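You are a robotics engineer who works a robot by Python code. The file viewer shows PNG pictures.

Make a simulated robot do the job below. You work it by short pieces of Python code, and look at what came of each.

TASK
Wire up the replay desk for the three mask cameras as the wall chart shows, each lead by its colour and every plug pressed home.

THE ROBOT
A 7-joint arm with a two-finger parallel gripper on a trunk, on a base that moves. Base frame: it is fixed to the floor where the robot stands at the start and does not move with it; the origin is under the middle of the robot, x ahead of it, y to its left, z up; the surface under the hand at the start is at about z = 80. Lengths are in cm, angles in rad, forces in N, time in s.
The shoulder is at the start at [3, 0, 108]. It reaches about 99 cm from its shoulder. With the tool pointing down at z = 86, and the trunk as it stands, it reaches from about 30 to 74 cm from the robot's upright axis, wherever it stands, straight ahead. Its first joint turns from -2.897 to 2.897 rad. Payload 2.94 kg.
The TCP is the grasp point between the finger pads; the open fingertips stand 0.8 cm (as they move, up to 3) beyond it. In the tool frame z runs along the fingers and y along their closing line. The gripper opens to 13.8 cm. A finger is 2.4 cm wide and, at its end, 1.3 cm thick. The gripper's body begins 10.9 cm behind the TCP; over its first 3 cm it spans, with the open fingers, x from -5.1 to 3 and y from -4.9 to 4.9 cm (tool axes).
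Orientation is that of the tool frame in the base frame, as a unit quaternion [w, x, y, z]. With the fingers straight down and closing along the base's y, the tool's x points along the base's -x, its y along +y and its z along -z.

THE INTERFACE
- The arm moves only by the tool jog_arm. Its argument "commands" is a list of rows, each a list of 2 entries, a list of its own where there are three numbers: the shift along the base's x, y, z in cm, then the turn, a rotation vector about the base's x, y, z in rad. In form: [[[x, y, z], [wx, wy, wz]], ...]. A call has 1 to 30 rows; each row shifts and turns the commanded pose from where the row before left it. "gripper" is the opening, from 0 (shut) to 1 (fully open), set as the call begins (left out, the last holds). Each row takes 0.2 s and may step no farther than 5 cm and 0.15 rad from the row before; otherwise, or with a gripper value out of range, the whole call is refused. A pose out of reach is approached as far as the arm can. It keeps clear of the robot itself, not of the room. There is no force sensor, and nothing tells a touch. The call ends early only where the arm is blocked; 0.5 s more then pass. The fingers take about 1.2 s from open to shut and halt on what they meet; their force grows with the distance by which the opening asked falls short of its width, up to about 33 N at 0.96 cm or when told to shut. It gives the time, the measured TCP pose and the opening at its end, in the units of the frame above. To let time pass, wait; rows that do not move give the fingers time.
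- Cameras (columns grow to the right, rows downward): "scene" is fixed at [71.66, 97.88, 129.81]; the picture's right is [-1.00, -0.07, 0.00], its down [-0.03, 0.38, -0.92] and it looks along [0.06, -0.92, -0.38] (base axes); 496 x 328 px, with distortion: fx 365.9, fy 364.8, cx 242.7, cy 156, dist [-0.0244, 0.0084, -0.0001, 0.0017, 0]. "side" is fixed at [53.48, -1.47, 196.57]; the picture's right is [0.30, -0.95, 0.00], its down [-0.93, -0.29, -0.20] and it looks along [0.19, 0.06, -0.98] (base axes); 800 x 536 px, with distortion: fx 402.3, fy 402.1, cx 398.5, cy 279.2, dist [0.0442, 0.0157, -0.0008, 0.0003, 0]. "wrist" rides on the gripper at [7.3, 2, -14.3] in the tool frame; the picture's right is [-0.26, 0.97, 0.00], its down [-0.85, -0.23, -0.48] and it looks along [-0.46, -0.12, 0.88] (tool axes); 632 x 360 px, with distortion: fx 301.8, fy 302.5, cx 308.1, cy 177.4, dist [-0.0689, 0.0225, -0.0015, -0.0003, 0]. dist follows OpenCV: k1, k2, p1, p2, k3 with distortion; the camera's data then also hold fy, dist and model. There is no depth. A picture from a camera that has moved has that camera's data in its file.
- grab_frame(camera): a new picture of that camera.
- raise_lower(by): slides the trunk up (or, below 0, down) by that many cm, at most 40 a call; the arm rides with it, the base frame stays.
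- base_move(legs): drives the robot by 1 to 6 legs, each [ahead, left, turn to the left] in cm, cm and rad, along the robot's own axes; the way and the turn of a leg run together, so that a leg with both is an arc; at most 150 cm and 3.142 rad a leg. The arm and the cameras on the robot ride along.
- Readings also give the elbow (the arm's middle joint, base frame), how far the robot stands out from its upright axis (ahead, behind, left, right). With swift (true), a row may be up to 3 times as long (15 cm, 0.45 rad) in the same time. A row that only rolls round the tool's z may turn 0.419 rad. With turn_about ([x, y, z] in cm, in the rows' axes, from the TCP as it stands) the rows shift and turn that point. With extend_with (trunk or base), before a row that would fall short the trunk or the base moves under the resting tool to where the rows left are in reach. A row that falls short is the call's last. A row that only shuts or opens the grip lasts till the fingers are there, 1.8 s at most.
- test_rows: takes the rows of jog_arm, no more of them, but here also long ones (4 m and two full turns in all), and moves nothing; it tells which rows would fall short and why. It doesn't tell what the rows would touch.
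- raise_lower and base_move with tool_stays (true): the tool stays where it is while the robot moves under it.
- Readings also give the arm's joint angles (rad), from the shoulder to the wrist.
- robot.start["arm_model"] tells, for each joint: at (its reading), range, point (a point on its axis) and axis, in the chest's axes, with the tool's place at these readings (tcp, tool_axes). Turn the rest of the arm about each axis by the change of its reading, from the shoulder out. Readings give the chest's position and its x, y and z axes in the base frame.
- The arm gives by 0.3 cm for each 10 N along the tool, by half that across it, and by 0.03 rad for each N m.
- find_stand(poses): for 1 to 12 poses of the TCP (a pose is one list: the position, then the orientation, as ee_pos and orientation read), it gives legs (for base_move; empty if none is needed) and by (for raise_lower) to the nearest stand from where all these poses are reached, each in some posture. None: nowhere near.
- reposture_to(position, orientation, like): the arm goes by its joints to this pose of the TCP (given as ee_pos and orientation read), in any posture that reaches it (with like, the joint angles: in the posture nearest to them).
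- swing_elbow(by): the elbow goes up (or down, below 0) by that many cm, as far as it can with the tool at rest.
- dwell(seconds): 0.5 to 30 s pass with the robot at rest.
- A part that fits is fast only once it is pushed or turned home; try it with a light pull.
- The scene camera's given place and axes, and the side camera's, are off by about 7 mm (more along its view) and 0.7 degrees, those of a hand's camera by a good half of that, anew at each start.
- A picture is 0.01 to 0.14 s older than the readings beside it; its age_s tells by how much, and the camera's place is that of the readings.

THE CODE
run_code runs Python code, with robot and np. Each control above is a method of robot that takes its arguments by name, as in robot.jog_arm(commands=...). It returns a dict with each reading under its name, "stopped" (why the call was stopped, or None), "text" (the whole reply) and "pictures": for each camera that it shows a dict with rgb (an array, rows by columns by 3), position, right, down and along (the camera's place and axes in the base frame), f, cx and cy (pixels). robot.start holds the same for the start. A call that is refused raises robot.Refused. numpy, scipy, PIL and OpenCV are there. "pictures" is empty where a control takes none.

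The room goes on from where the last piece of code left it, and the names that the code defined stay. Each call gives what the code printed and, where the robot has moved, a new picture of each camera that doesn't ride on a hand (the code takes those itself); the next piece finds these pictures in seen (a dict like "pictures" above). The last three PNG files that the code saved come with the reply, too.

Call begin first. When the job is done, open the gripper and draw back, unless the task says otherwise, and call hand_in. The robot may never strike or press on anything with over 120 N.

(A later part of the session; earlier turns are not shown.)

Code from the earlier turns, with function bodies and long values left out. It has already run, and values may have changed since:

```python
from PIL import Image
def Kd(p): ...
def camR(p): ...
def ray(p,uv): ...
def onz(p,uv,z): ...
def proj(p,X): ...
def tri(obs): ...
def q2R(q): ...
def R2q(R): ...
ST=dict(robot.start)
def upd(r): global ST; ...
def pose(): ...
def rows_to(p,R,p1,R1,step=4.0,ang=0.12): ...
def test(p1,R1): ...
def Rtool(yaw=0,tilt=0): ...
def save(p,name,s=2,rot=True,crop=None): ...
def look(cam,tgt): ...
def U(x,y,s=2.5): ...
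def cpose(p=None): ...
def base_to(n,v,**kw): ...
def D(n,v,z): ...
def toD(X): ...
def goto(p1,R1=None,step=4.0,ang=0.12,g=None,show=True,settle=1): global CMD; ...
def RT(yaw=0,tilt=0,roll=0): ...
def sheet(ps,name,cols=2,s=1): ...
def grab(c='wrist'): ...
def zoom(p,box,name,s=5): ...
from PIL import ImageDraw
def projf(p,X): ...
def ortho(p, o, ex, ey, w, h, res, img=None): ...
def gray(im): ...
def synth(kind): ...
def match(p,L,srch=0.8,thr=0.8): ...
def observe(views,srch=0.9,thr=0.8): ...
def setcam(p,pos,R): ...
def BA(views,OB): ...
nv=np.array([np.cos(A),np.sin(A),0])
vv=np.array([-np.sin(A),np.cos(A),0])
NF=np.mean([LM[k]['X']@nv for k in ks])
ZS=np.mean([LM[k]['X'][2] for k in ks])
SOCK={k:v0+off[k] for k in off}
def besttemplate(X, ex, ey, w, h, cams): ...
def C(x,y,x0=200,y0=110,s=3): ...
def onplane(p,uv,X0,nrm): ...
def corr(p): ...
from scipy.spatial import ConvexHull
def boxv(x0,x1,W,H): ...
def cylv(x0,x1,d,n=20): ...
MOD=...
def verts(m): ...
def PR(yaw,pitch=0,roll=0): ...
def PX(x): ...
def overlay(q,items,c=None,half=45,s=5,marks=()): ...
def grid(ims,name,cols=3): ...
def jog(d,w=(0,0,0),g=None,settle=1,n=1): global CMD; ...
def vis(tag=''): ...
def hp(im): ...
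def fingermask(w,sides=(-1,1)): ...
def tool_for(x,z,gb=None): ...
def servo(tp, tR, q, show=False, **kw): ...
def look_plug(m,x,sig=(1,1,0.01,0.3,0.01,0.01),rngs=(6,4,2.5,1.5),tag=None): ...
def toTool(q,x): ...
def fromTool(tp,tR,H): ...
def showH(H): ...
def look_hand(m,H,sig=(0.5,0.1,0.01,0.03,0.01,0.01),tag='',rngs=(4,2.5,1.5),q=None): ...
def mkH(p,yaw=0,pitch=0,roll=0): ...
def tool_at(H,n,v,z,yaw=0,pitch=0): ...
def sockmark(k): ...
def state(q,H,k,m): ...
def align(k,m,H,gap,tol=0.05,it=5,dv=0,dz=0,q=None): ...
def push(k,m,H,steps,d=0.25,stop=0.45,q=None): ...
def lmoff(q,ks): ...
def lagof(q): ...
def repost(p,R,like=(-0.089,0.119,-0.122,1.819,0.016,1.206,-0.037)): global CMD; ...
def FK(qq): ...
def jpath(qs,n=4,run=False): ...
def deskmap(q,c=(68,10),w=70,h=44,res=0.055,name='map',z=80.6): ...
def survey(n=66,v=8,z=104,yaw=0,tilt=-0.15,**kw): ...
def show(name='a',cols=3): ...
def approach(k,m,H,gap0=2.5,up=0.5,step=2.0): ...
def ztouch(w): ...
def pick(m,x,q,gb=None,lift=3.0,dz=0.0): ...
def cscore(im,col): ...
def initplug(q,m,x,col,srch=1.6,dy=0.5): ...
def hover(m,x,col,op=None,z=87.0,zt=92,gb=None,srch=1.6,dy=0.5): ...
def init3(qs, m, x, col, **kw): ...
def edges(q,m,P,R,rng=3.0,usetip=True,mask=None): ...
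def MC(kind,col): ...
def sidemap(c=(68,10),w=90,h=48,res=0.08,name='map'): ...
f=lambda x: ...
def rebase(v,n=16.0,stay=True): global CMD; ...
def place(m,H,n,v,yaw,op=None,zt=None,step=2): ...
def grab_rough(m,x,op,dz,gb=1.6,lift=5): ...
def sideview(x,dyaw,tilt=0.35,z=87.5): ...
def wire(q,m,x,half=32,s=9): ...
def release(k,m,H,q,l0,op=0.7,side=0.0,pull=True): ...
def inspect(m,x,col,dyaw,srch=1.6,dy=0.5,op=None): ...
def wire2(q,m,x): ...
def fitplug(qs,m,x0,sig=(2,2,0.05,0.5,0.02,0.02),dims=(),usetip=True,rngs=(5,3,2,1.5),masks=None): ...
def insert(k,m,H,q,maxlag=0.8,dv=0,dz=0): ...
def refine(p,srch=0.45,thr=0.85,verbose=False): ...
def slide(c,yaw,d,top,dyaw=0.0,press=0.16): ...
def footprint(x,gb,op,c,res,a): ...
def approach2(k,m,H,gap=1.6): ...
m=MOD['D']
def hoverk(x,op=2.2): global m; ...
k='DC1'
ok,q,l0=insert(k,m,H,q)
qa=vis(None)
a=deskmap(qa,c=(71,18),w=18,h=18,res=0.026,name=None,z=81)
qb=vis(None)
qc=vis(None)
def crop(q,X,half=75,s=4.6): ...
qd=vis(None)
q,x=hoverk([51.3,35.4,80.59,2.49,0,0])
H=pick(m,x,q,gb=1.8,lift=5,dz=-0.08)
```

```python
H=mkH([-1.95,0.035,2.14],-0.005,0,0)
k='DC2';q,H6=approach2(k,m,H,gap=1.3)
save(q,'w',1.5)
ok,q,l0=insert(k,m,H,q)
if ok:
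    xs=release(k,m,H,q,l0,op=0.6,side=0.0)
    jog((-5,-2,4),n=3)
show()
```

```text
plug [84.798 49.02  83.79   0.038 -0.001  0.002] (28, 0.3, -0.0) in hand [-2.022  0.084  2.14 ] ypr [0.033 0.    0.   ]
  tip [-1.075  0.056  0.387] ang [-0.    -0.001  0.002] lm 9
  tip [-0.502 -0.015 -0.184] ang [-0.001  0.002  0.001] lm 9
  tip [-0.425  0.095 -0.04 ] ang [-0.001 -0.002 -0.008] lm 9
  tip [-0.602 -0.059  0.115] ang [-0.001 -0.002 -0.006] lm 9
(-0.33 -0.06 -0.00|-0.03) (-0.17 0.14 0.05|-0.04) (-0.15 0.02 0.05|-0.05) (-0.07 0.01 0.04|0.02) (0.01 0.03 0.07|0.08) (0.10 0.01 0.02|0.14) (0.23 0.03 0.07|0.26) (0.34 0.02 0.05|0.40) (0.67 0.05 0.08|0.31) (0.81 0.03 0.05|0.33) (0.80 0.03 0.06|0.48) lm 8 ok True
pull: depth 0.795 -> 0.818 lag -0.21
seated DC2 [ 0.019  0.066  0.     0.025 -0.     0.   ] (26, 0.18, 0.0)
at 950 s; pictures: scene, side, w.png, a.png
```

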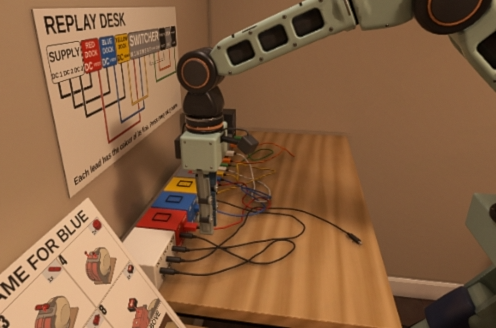

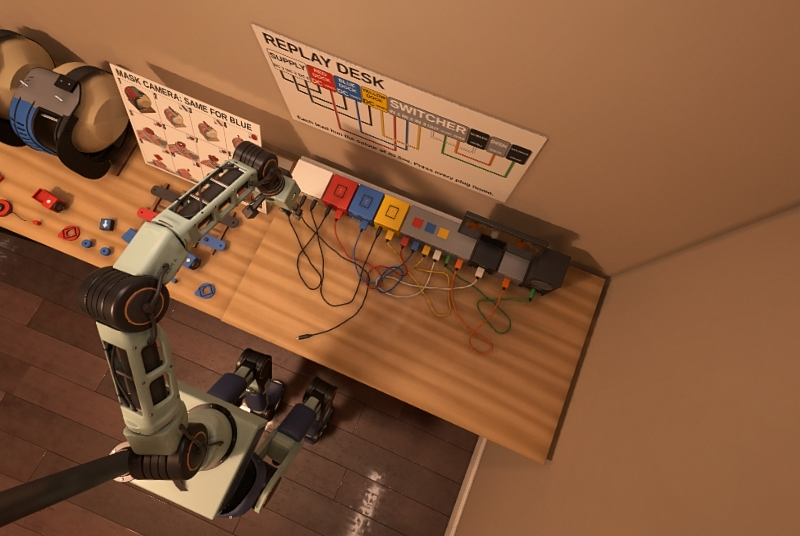

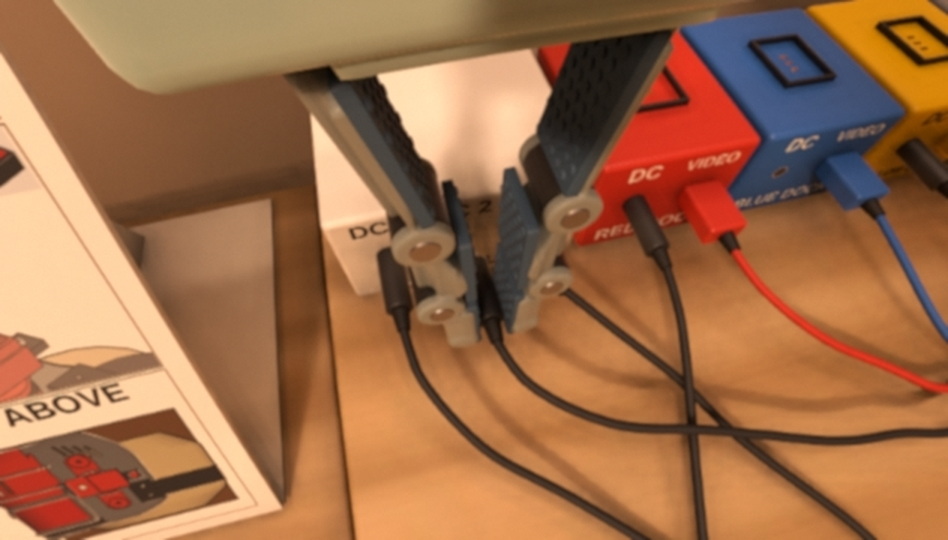

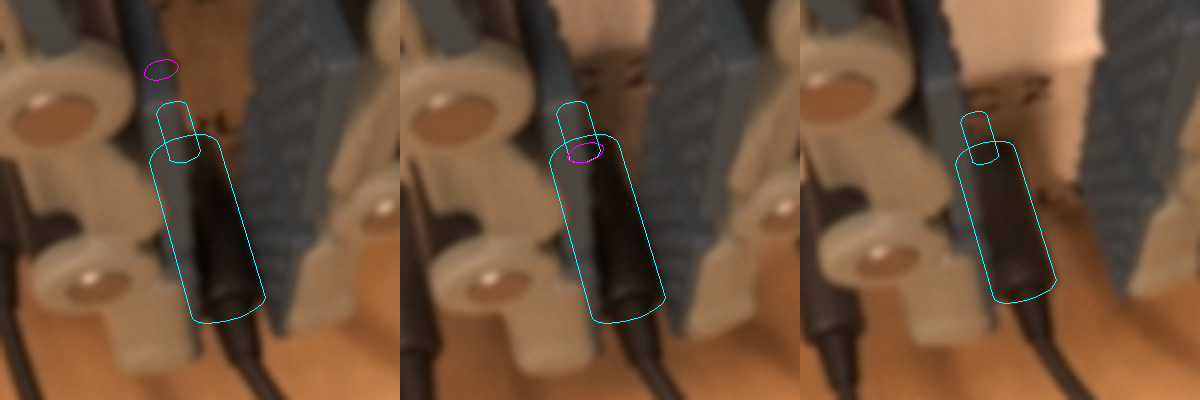

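```python
goto(D(64,38,102),RT(),show=False)
rebase(30,n=13)
q,x=hoverk([48.35,32.7,80.59,2.2,0,0])
H=pick(m,x,q,gb=1.8,lift=4,dz=-0.08)
goto(D(58,30,92),RT(1.7),step=1.2,ang=0.1,show=False,settle=0)
goto(D(68,31,93),RT(1.0),step=1.2,ang=0.1,show=False,settle=1)
rebase(30,n=16)
goto(D(78,32,91),RT(0.4),step=0.8,ang=0.1,show=False,settle=1)
show()
sidemap(c=(70,22),w=70,h=40,res=0.08)
```

```text
base n,v,h 12.963738231133108 30.70269680459125 -0.095
every row is in reach
high [48.185 32.851 80.59   2.175  0.     0.   ] (56, 0.12, -0.0)
hover [48.262 32.721 80.59   2.192  0.     0.   ] (49, 0.14, -0.0) [-0.194, 0.271, -0.178, 2.346, 0.094, 0.532, -2.236]
low [48.145 32.729 80.59   2.178  0.     0.   ] (65, 0.12, -0.0)
down [48.157 32.846 80.59   2.181  0.     0.   ] (61, 0.11, -0.0) lm 0 z 82.88 lag [ 0.334 -0.105 -0.08 ] in hand [-1.956 -0.05   2.297] ypr [0.    0.002 0.004]
closed w 1.21 in hand [-2.009  0.035  2.201] ypr [-0.005  0.     0.   ]
plug [48.175 32.696 84.473  2.2   -0.002 -0.001] (27, 0.25, -0.0) in hand [-1.978  0.03   2.201] ypr [0.02 0.   0.  ]
base n,v,h 16.160433460539746 29.971369511042823 -0.096
at 974 s; pictures: scene, side, a.png, map.png
```

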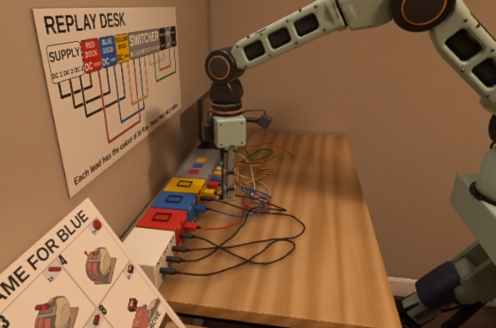

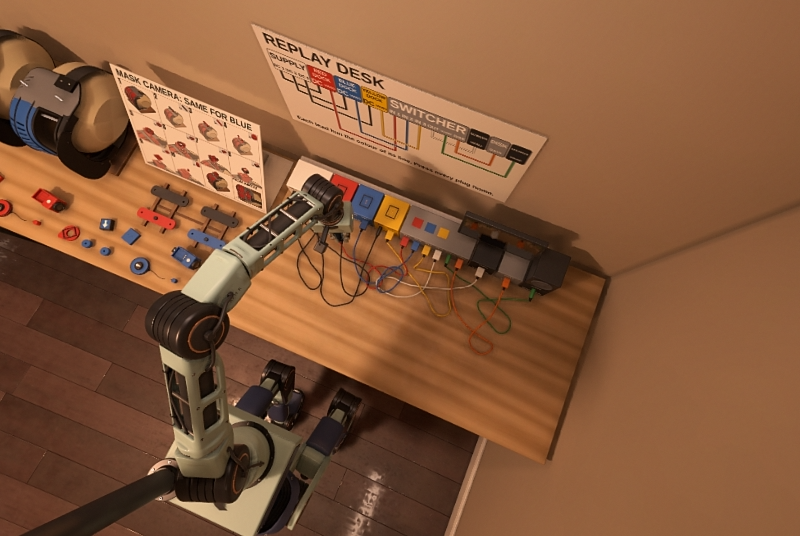

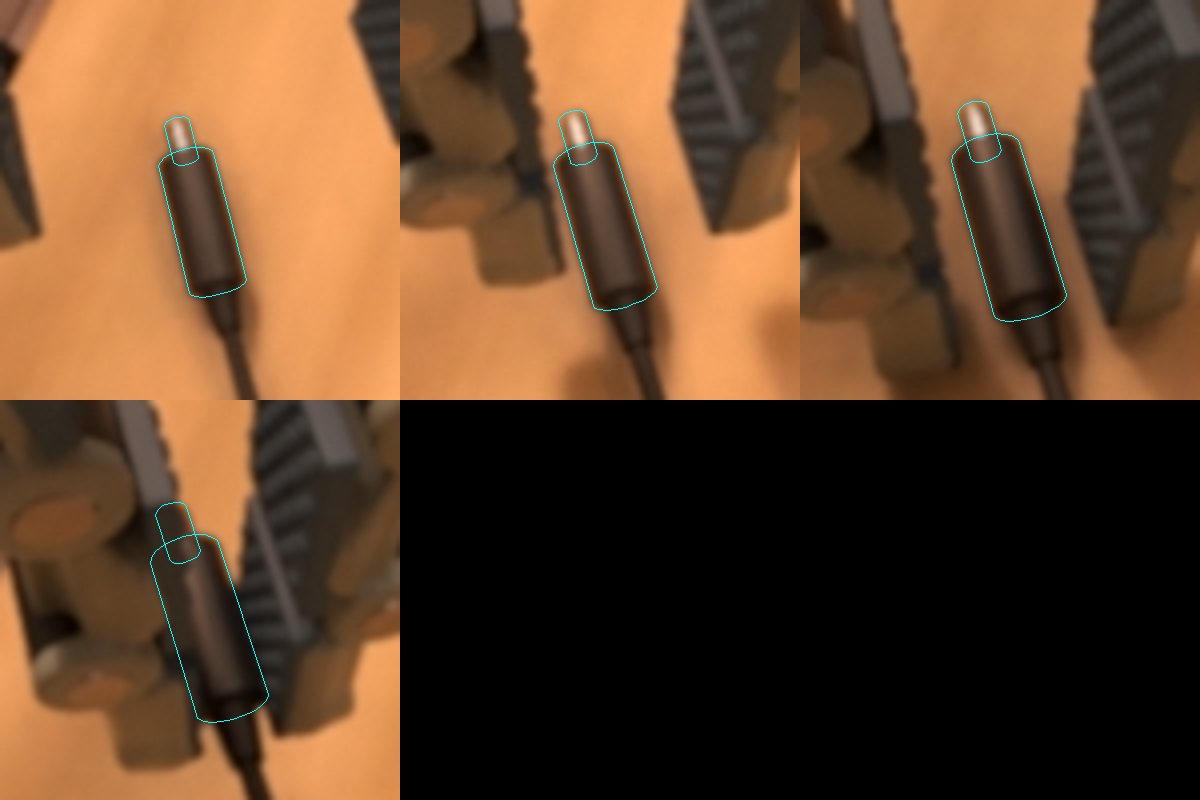

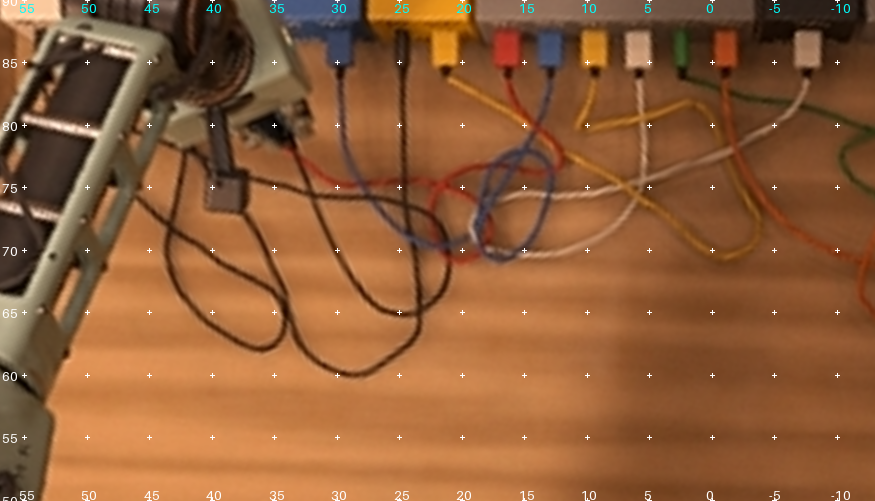

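```python
H=mkH([-1.95,0.035,2.14],-0.005,0,0)
k='bDC';q,H6=approach2(k,m,H,gap=1.3)
ok,q,l0=insert(k,m,H,q)
if ok:
    xs=release(k,m,H,q,l0,op=0.6,side=0.05)
    jog((-5,0,5),n=3)
show()
```

```text
plug [84.316 32.412 83.885  0.025  0.005  0.001] (28, 0.25, -0.0) in hand [-1.939  0.063  2.14 ] ypr [ 0.024  0.    -0.   ]
  tip [-1.474 -0.133  0.477] ang [-0.005  0.005  0.001] lm 15
  tip [-0.423  0.034 -0.023] ang [ 0.    -0.001  0.001] lm 16
(-0.09 -0.00 -0.01|-0.08) (-0.05 0.01 0.05|0.03) (0.04 0.01 0.05|0.08) (0.21 0.01 0.05|0.17) (0.29 0.01 0.05|0.32) (0.42 0.02 0.05|0.44) (0.79 0.02 0.04|0.33) (0.85 0.02 0.04|0.41) (0.88 0.02 0.04|0.52) (0.88 0.02 0.04|0.66) lm 14 ok True
pull: depth 0.882 -> 0.878 lag -0.19
seated bDC [ 0.053  0.049 -0.     0.024 -0.     0.   ] (31, 0.11, -0.0)
at 989 s; pictures: scene, side, a.png
```

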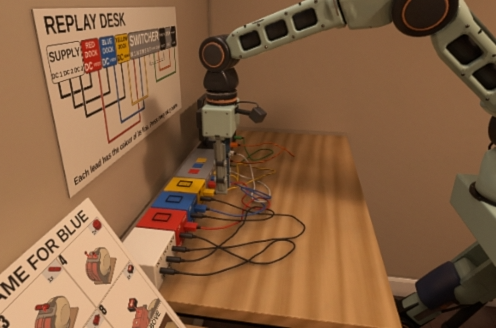

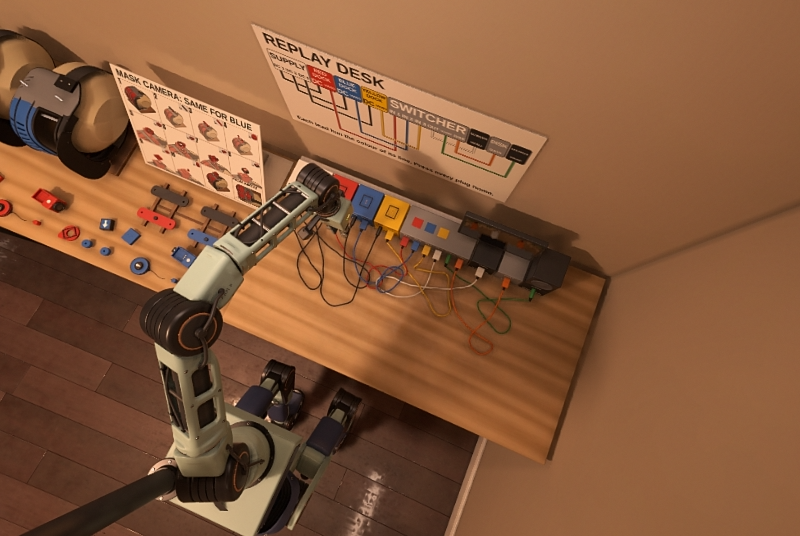

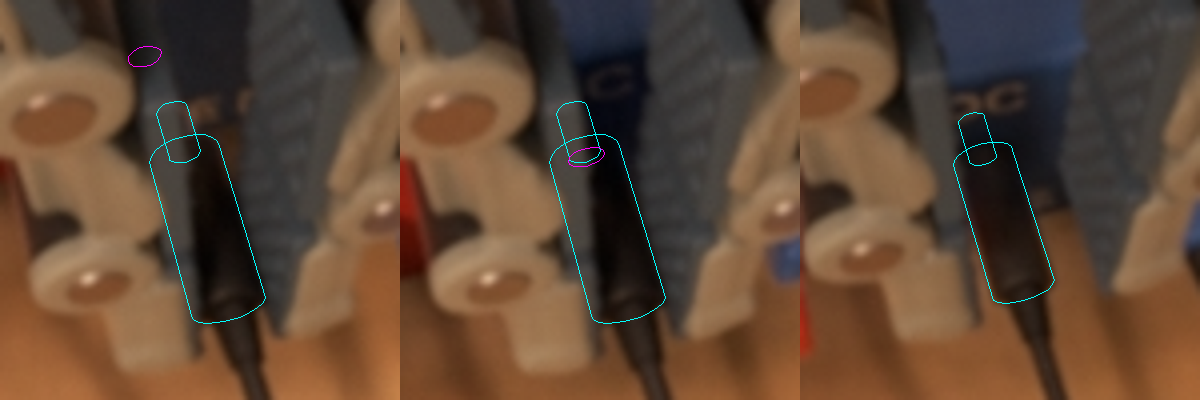

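```python
KK=dict(DC1='D',DC2='D',DC3='D',rDC='D',rV='V',bDC='D',bV='V',yDC='D',yV='V',IN1='V',IN2='V',IN3='V',OUT='V',SND='A',DSK='U',SCR='V',DAT='U',SPK='A')
goto(D(76,34,96),RT(),g=1,show=False)
CH={}
def check(v,ks,n=80):
    goto(D(n,v,93),RT(),show=False,settle=2);q=vis(None)
    for k_ in ks:
        mm=MOD[KK[k_]];x0=np.array([NF+0.03,SOCK[k_],ZS,0,0,0])
        xs,_,info=fitplug([q],mm,x0,sig=(1,0.03,0.003,0.02,0.002,0.002),rngs=(4,2.5,1.5),usetip=False)
        print(k_,'front - face %.2f'%(xs[0]-NF-0.03),info[:2],'lm',q['nlm'])
        P=D(NF-1.2,SOCK[k_],ZS);c=projf(q,P);half=34;s=4;x0_,y0_=int(c[0])-half,int(c[1])-half
        im=Image.fromarray(q['rgb']).crop((x0_,y0_,x0_+2*half,y0_+2*half));a=np.array(im).astype(np.float32);im=Image.fromarray((255*(a/a.max())**0.8).astype(np.uint8)).resize((2*half*s,2*half*s),Image.BICUBIC);d=ImageDraw.Draw(im)
        u=(projf(q,PX(x0)[0]+verts(mm)[0]@PX(x0)[1].T)-[x0_,y0_]+0.5)*s-0.5;h=ConvexHull(u).vertices;d.line([tuple(u[i]) for i in list(h)+[h[0]]],fill=(0,255,255))
        im=im.rotate(180);ImageDraw.Draw(im).text((4,4),k_,fill=(0,255,255),font_size=16);CH[k_]=np.array(im)
check(46,['DC1','DC2','DC3','rDC'],n=78)
check(32,['rV','bDC','bV'])
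check(20,['yDC','yV','IN1'])
goto(D(72,14,98),RT(),show=False);rebase(4,n=15)
check(9,['IN2','IN3','OUT'])
check(-3,['SND','DSK','SCR'])
check(-17,['DAT','SPK'],n=79)
grid([CH[k_] for k_ in KK],'a',6)
```

```text
DC1 front - face -0.00 (44, 0.23) lm 11
DC2 front - face 0.01 (43, 0.3) lm 11
DC3 front - face -0.00 (42, 0.23) lm 11
rDC front - face 0.01 (42, 0.18) lm 11
rV front - face -0.07 (54, 0.35) lm 14
bDC front - face 0.03 (41, 0.13) lm 14
bV front - face -0.09 (50, 0.49) lm 14
yDC front - face -0.03 (46, 0.22) lm 18
yV front - face -0.07 (53, 0.21) lm 18
IN1 front - face -0.06 (53, 0.32) lm 18
base n,v,h 14.68436071789053 4.05335050382686 -0.097
IN2 front - face -0.09 (54, 0.49) lm 22
IN3 front - face -0.06 (52, 0.14) lm 22
OUT front - face -0.12 (53, 0.1) lm 22
SND front - face 0.01 (45, 0.15) lm 10
DSK front - face -0.08 (48, 0.1) lm 10
SCR front - face -0.04 (53, 0.18) lm 10
DAT front - face -0.05 (46, 0.21) lm 10
SPK front - face -0.02 (41, 0.18) lm 10
at 1006 s; pictures: scene, side, a.png
```

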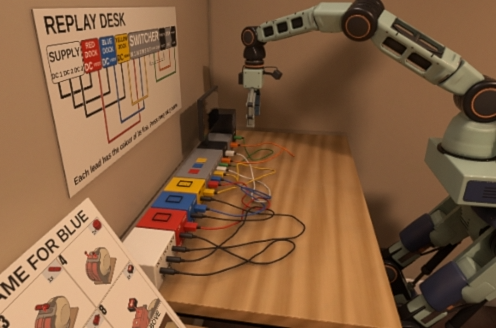

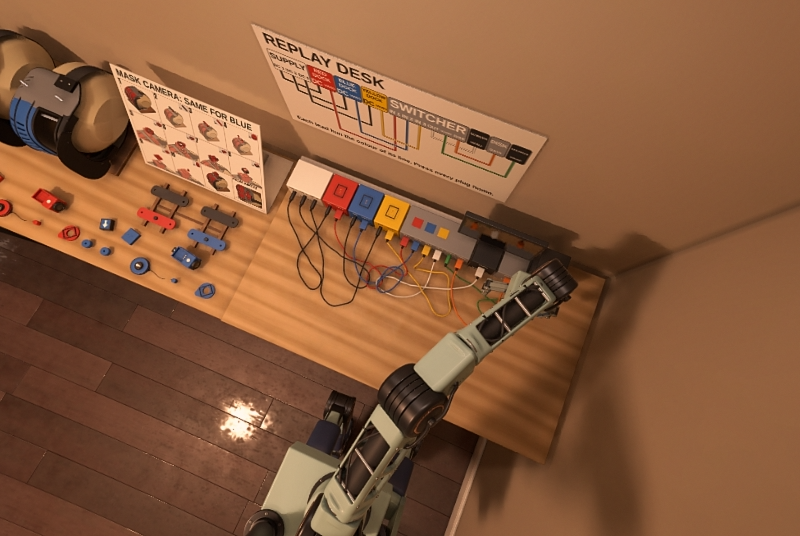

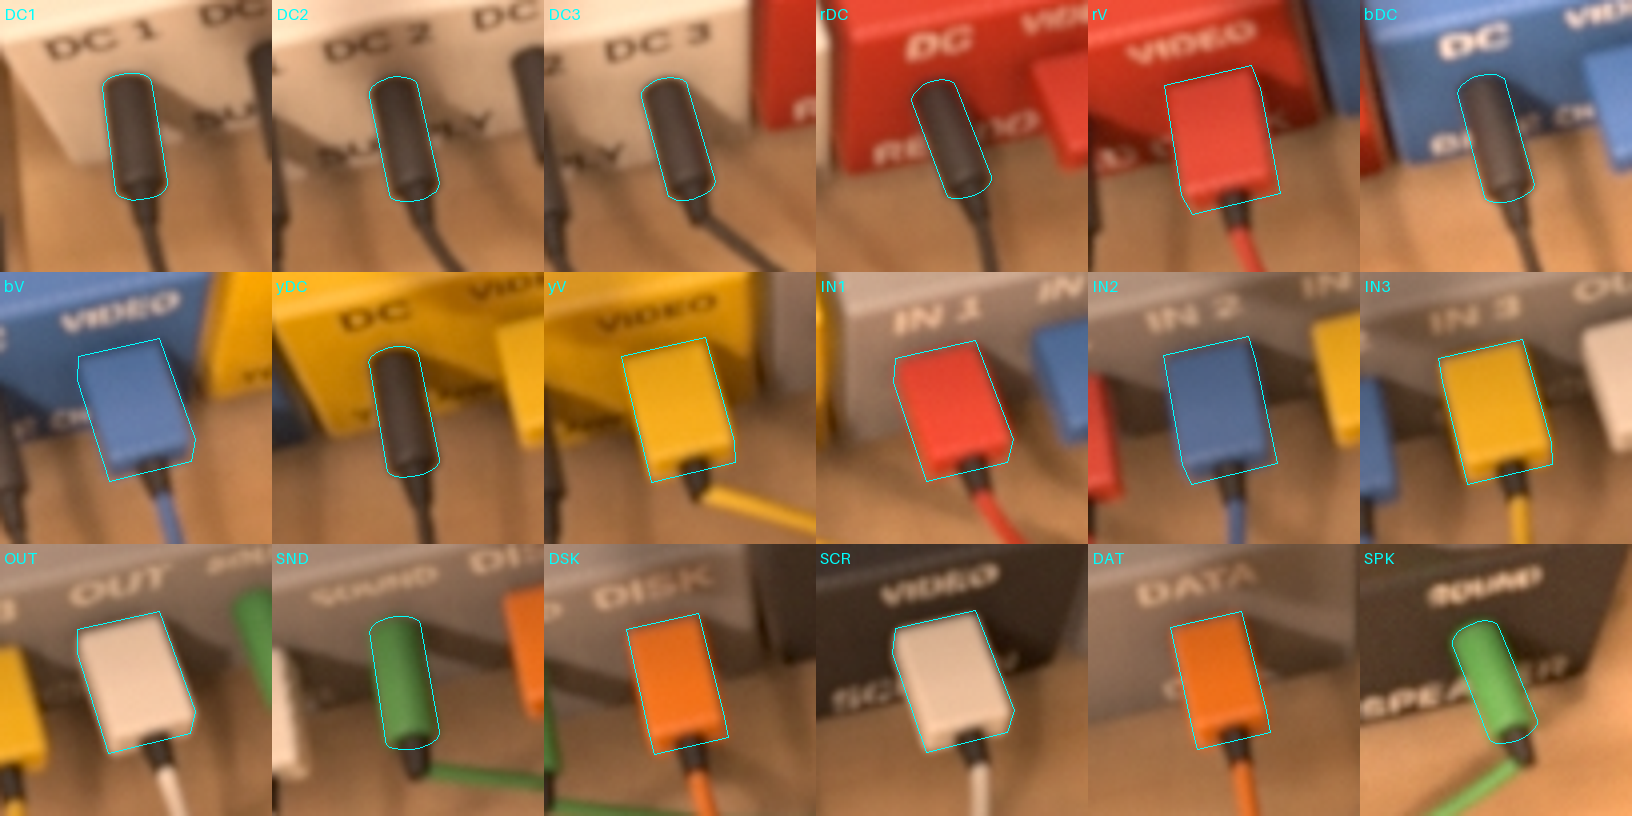

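```python
goto(D(76,0,98),RT(),g=7/13.8,show=False)
goto(D(78,8,97),RT(-1.57),show=False)
ims=[]
for v in (13,7):
    goto(D(84.3,v,92),RT(-1.57),show=False,settle=2);q=vis('');print(toD(q['position']))
    im=ortho(q,D(85.8,v-1,83.9),-vv,-nv,18,6.5,0.0125);ims.append(im)
goto(D(76,7,97),show=False)
grid(ims,'a',1)
```

```text
cmd [84.3 13.  92. ] vis-cmd [-0.239 -0.217  0.201] ee-vis [0.2  0.08 0.07] rot [-3.3  3.9 -2.1] lm 0 w 7.02
[ 86.243  20.313 106.895]
 cmd [84.3  7.  92. ] vis-cmd [-0.359 -0.128  0.406] ee-vis [ 0.29  0.06 -0.2 ] rot [-3.1  3.6 -2.3] lm 2 w 7.02
[ 86.119  14.399 107.102]
at 1014 s; pictures: scene, side, a.png
```

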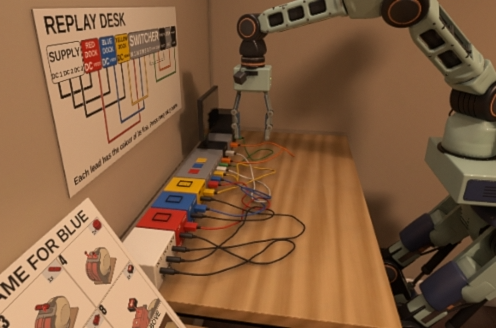

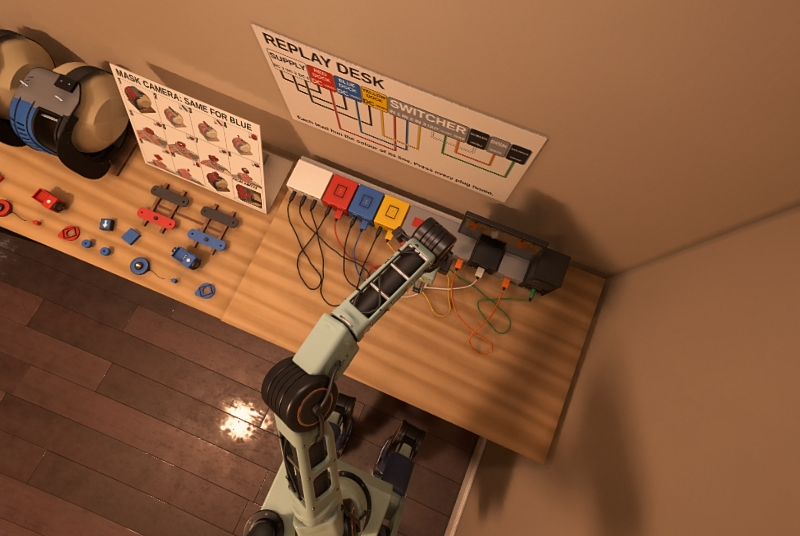

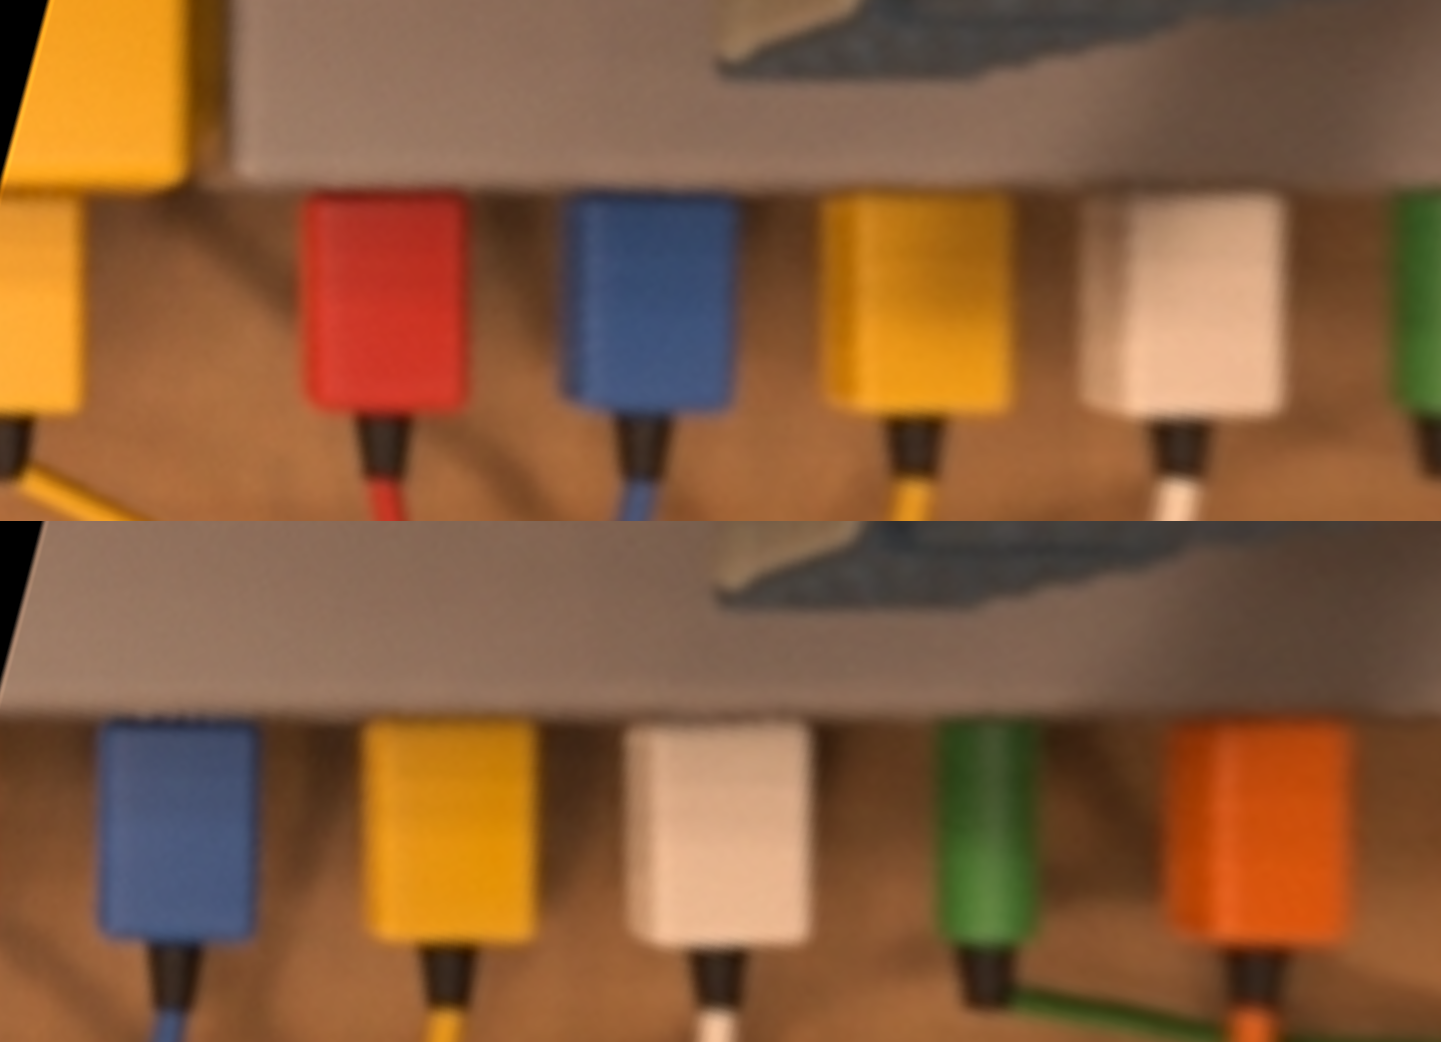

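```python
goto(D(66,8,106),RT(),g=1,show=False)
rebase(14,n=6,stay=False)
goto(D(58,14,112),RT(0,0.25),show=False,settle=2)
upd(robot.dwell(seconds=5))
q=vis(None);save(q,'w',2.2)
goto(D(46,14,110),RT(),show=False,settle=2)
sidemap(c=(70,14),w=92,h=46,res=0.07);print(ST['text'])
```

```text
base n,v,h 6.24595786575174 13.966692891993219 -0.092
time: 1026.7
ee_pos: [47.04, 9.46, 110.08]
orientation: [0.001, 0.049, 0.999, 0.0]
width: 13.76
joint angles: [-0.702, -0.047, -0.674, 1.892, -0.03, 1.285, 0.042]
elbow: [12.2, 11.6, 143.5]
joints allow a turn about the tool's z of: [2.967, -2.967]
trunk travel left (down, up): [-29.8, 15.6]
robot x, y, heading: [7.56, 13.33, -0.092]
stands out: [44.8, 28.3, 28.3, 28.3]
chest position: [7.58, 13.13, 107.85]
chest axes: [[0.9955, -0.0943, 0.0], [0.0943, 0.9955, 0.0], [0.0, 0.0, 1.0]]
at 1027 s; pictures: scene, side, w.png, map.png
```

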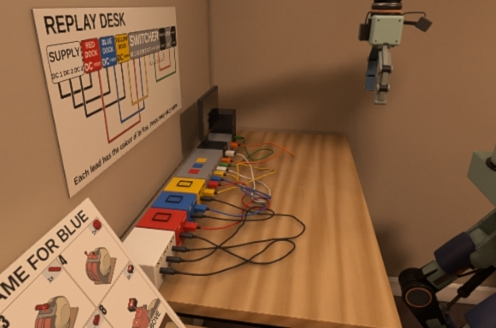

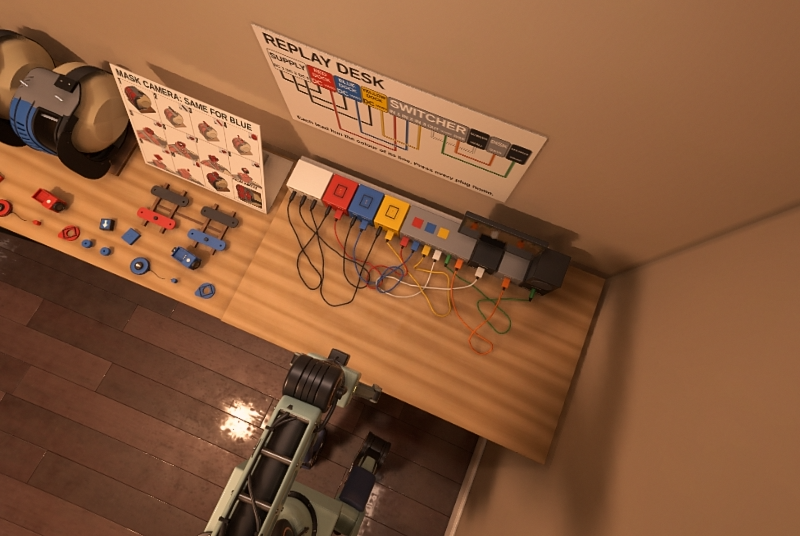

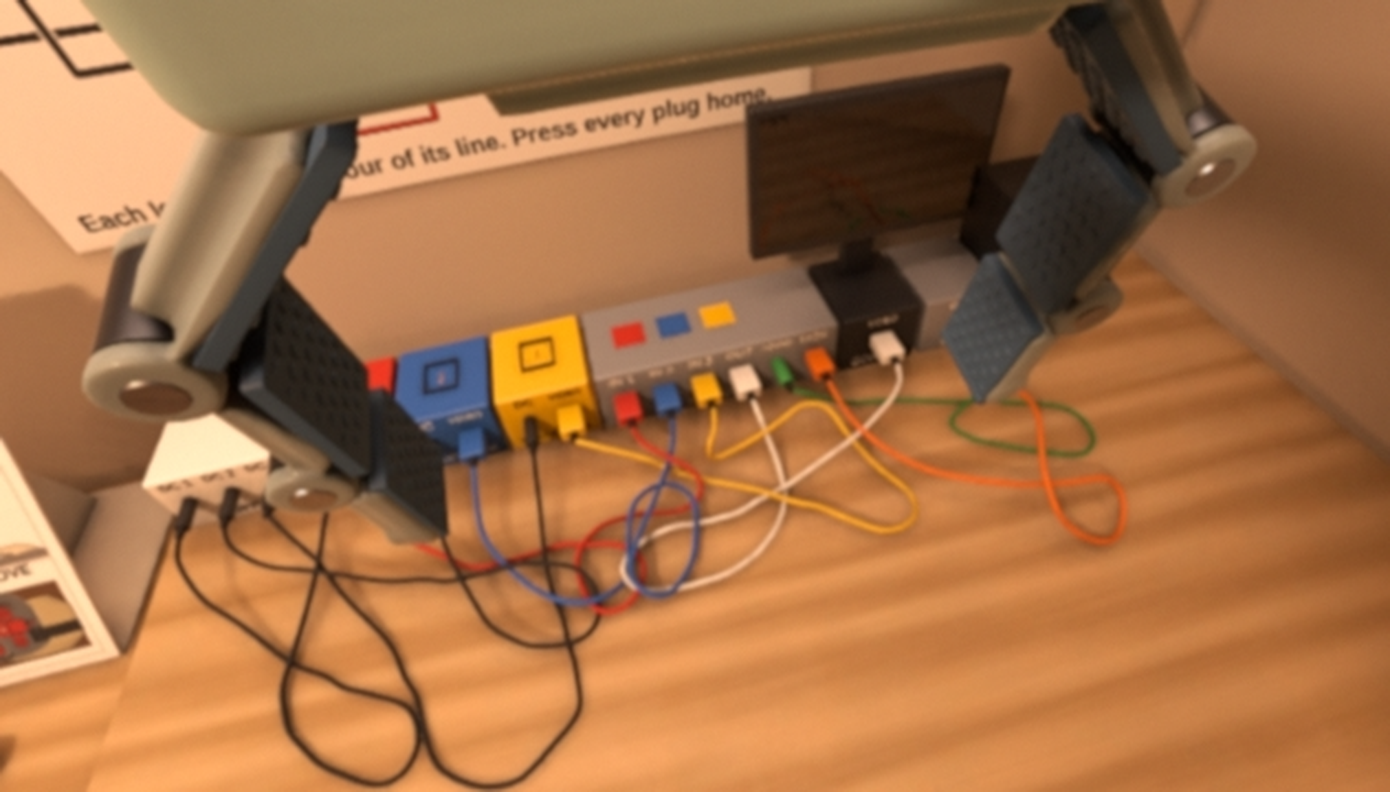

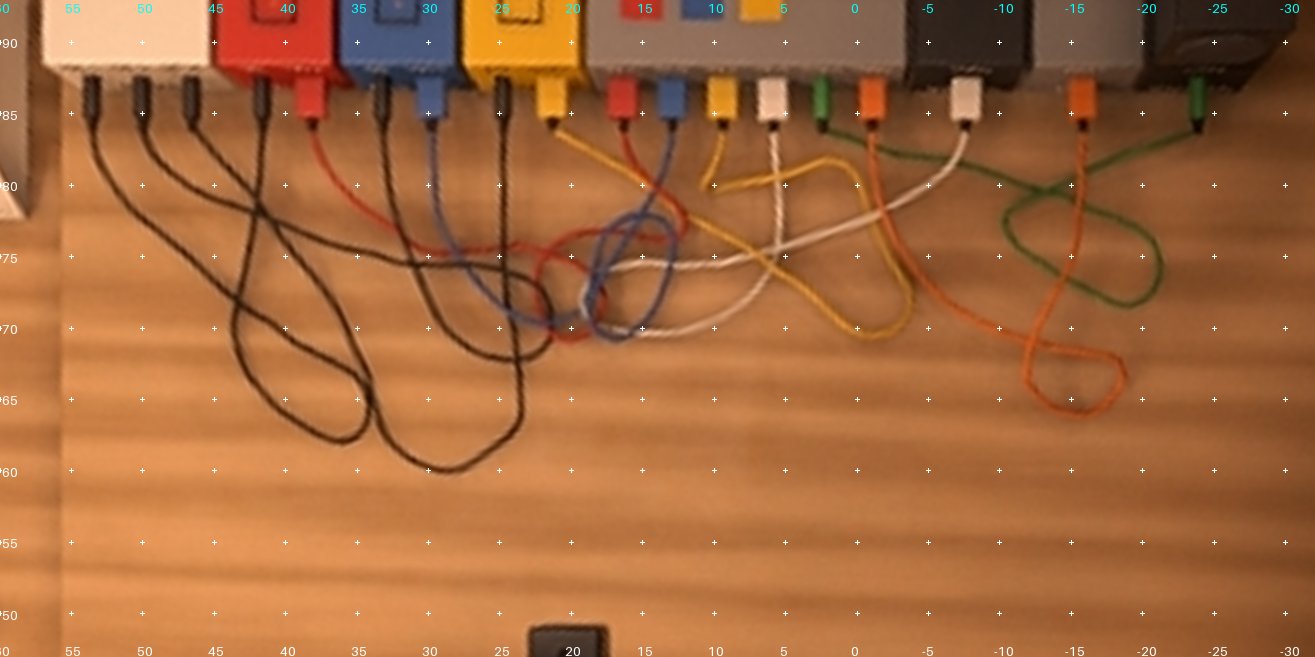

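Request:
hand_in()

```text
Handed in.
```

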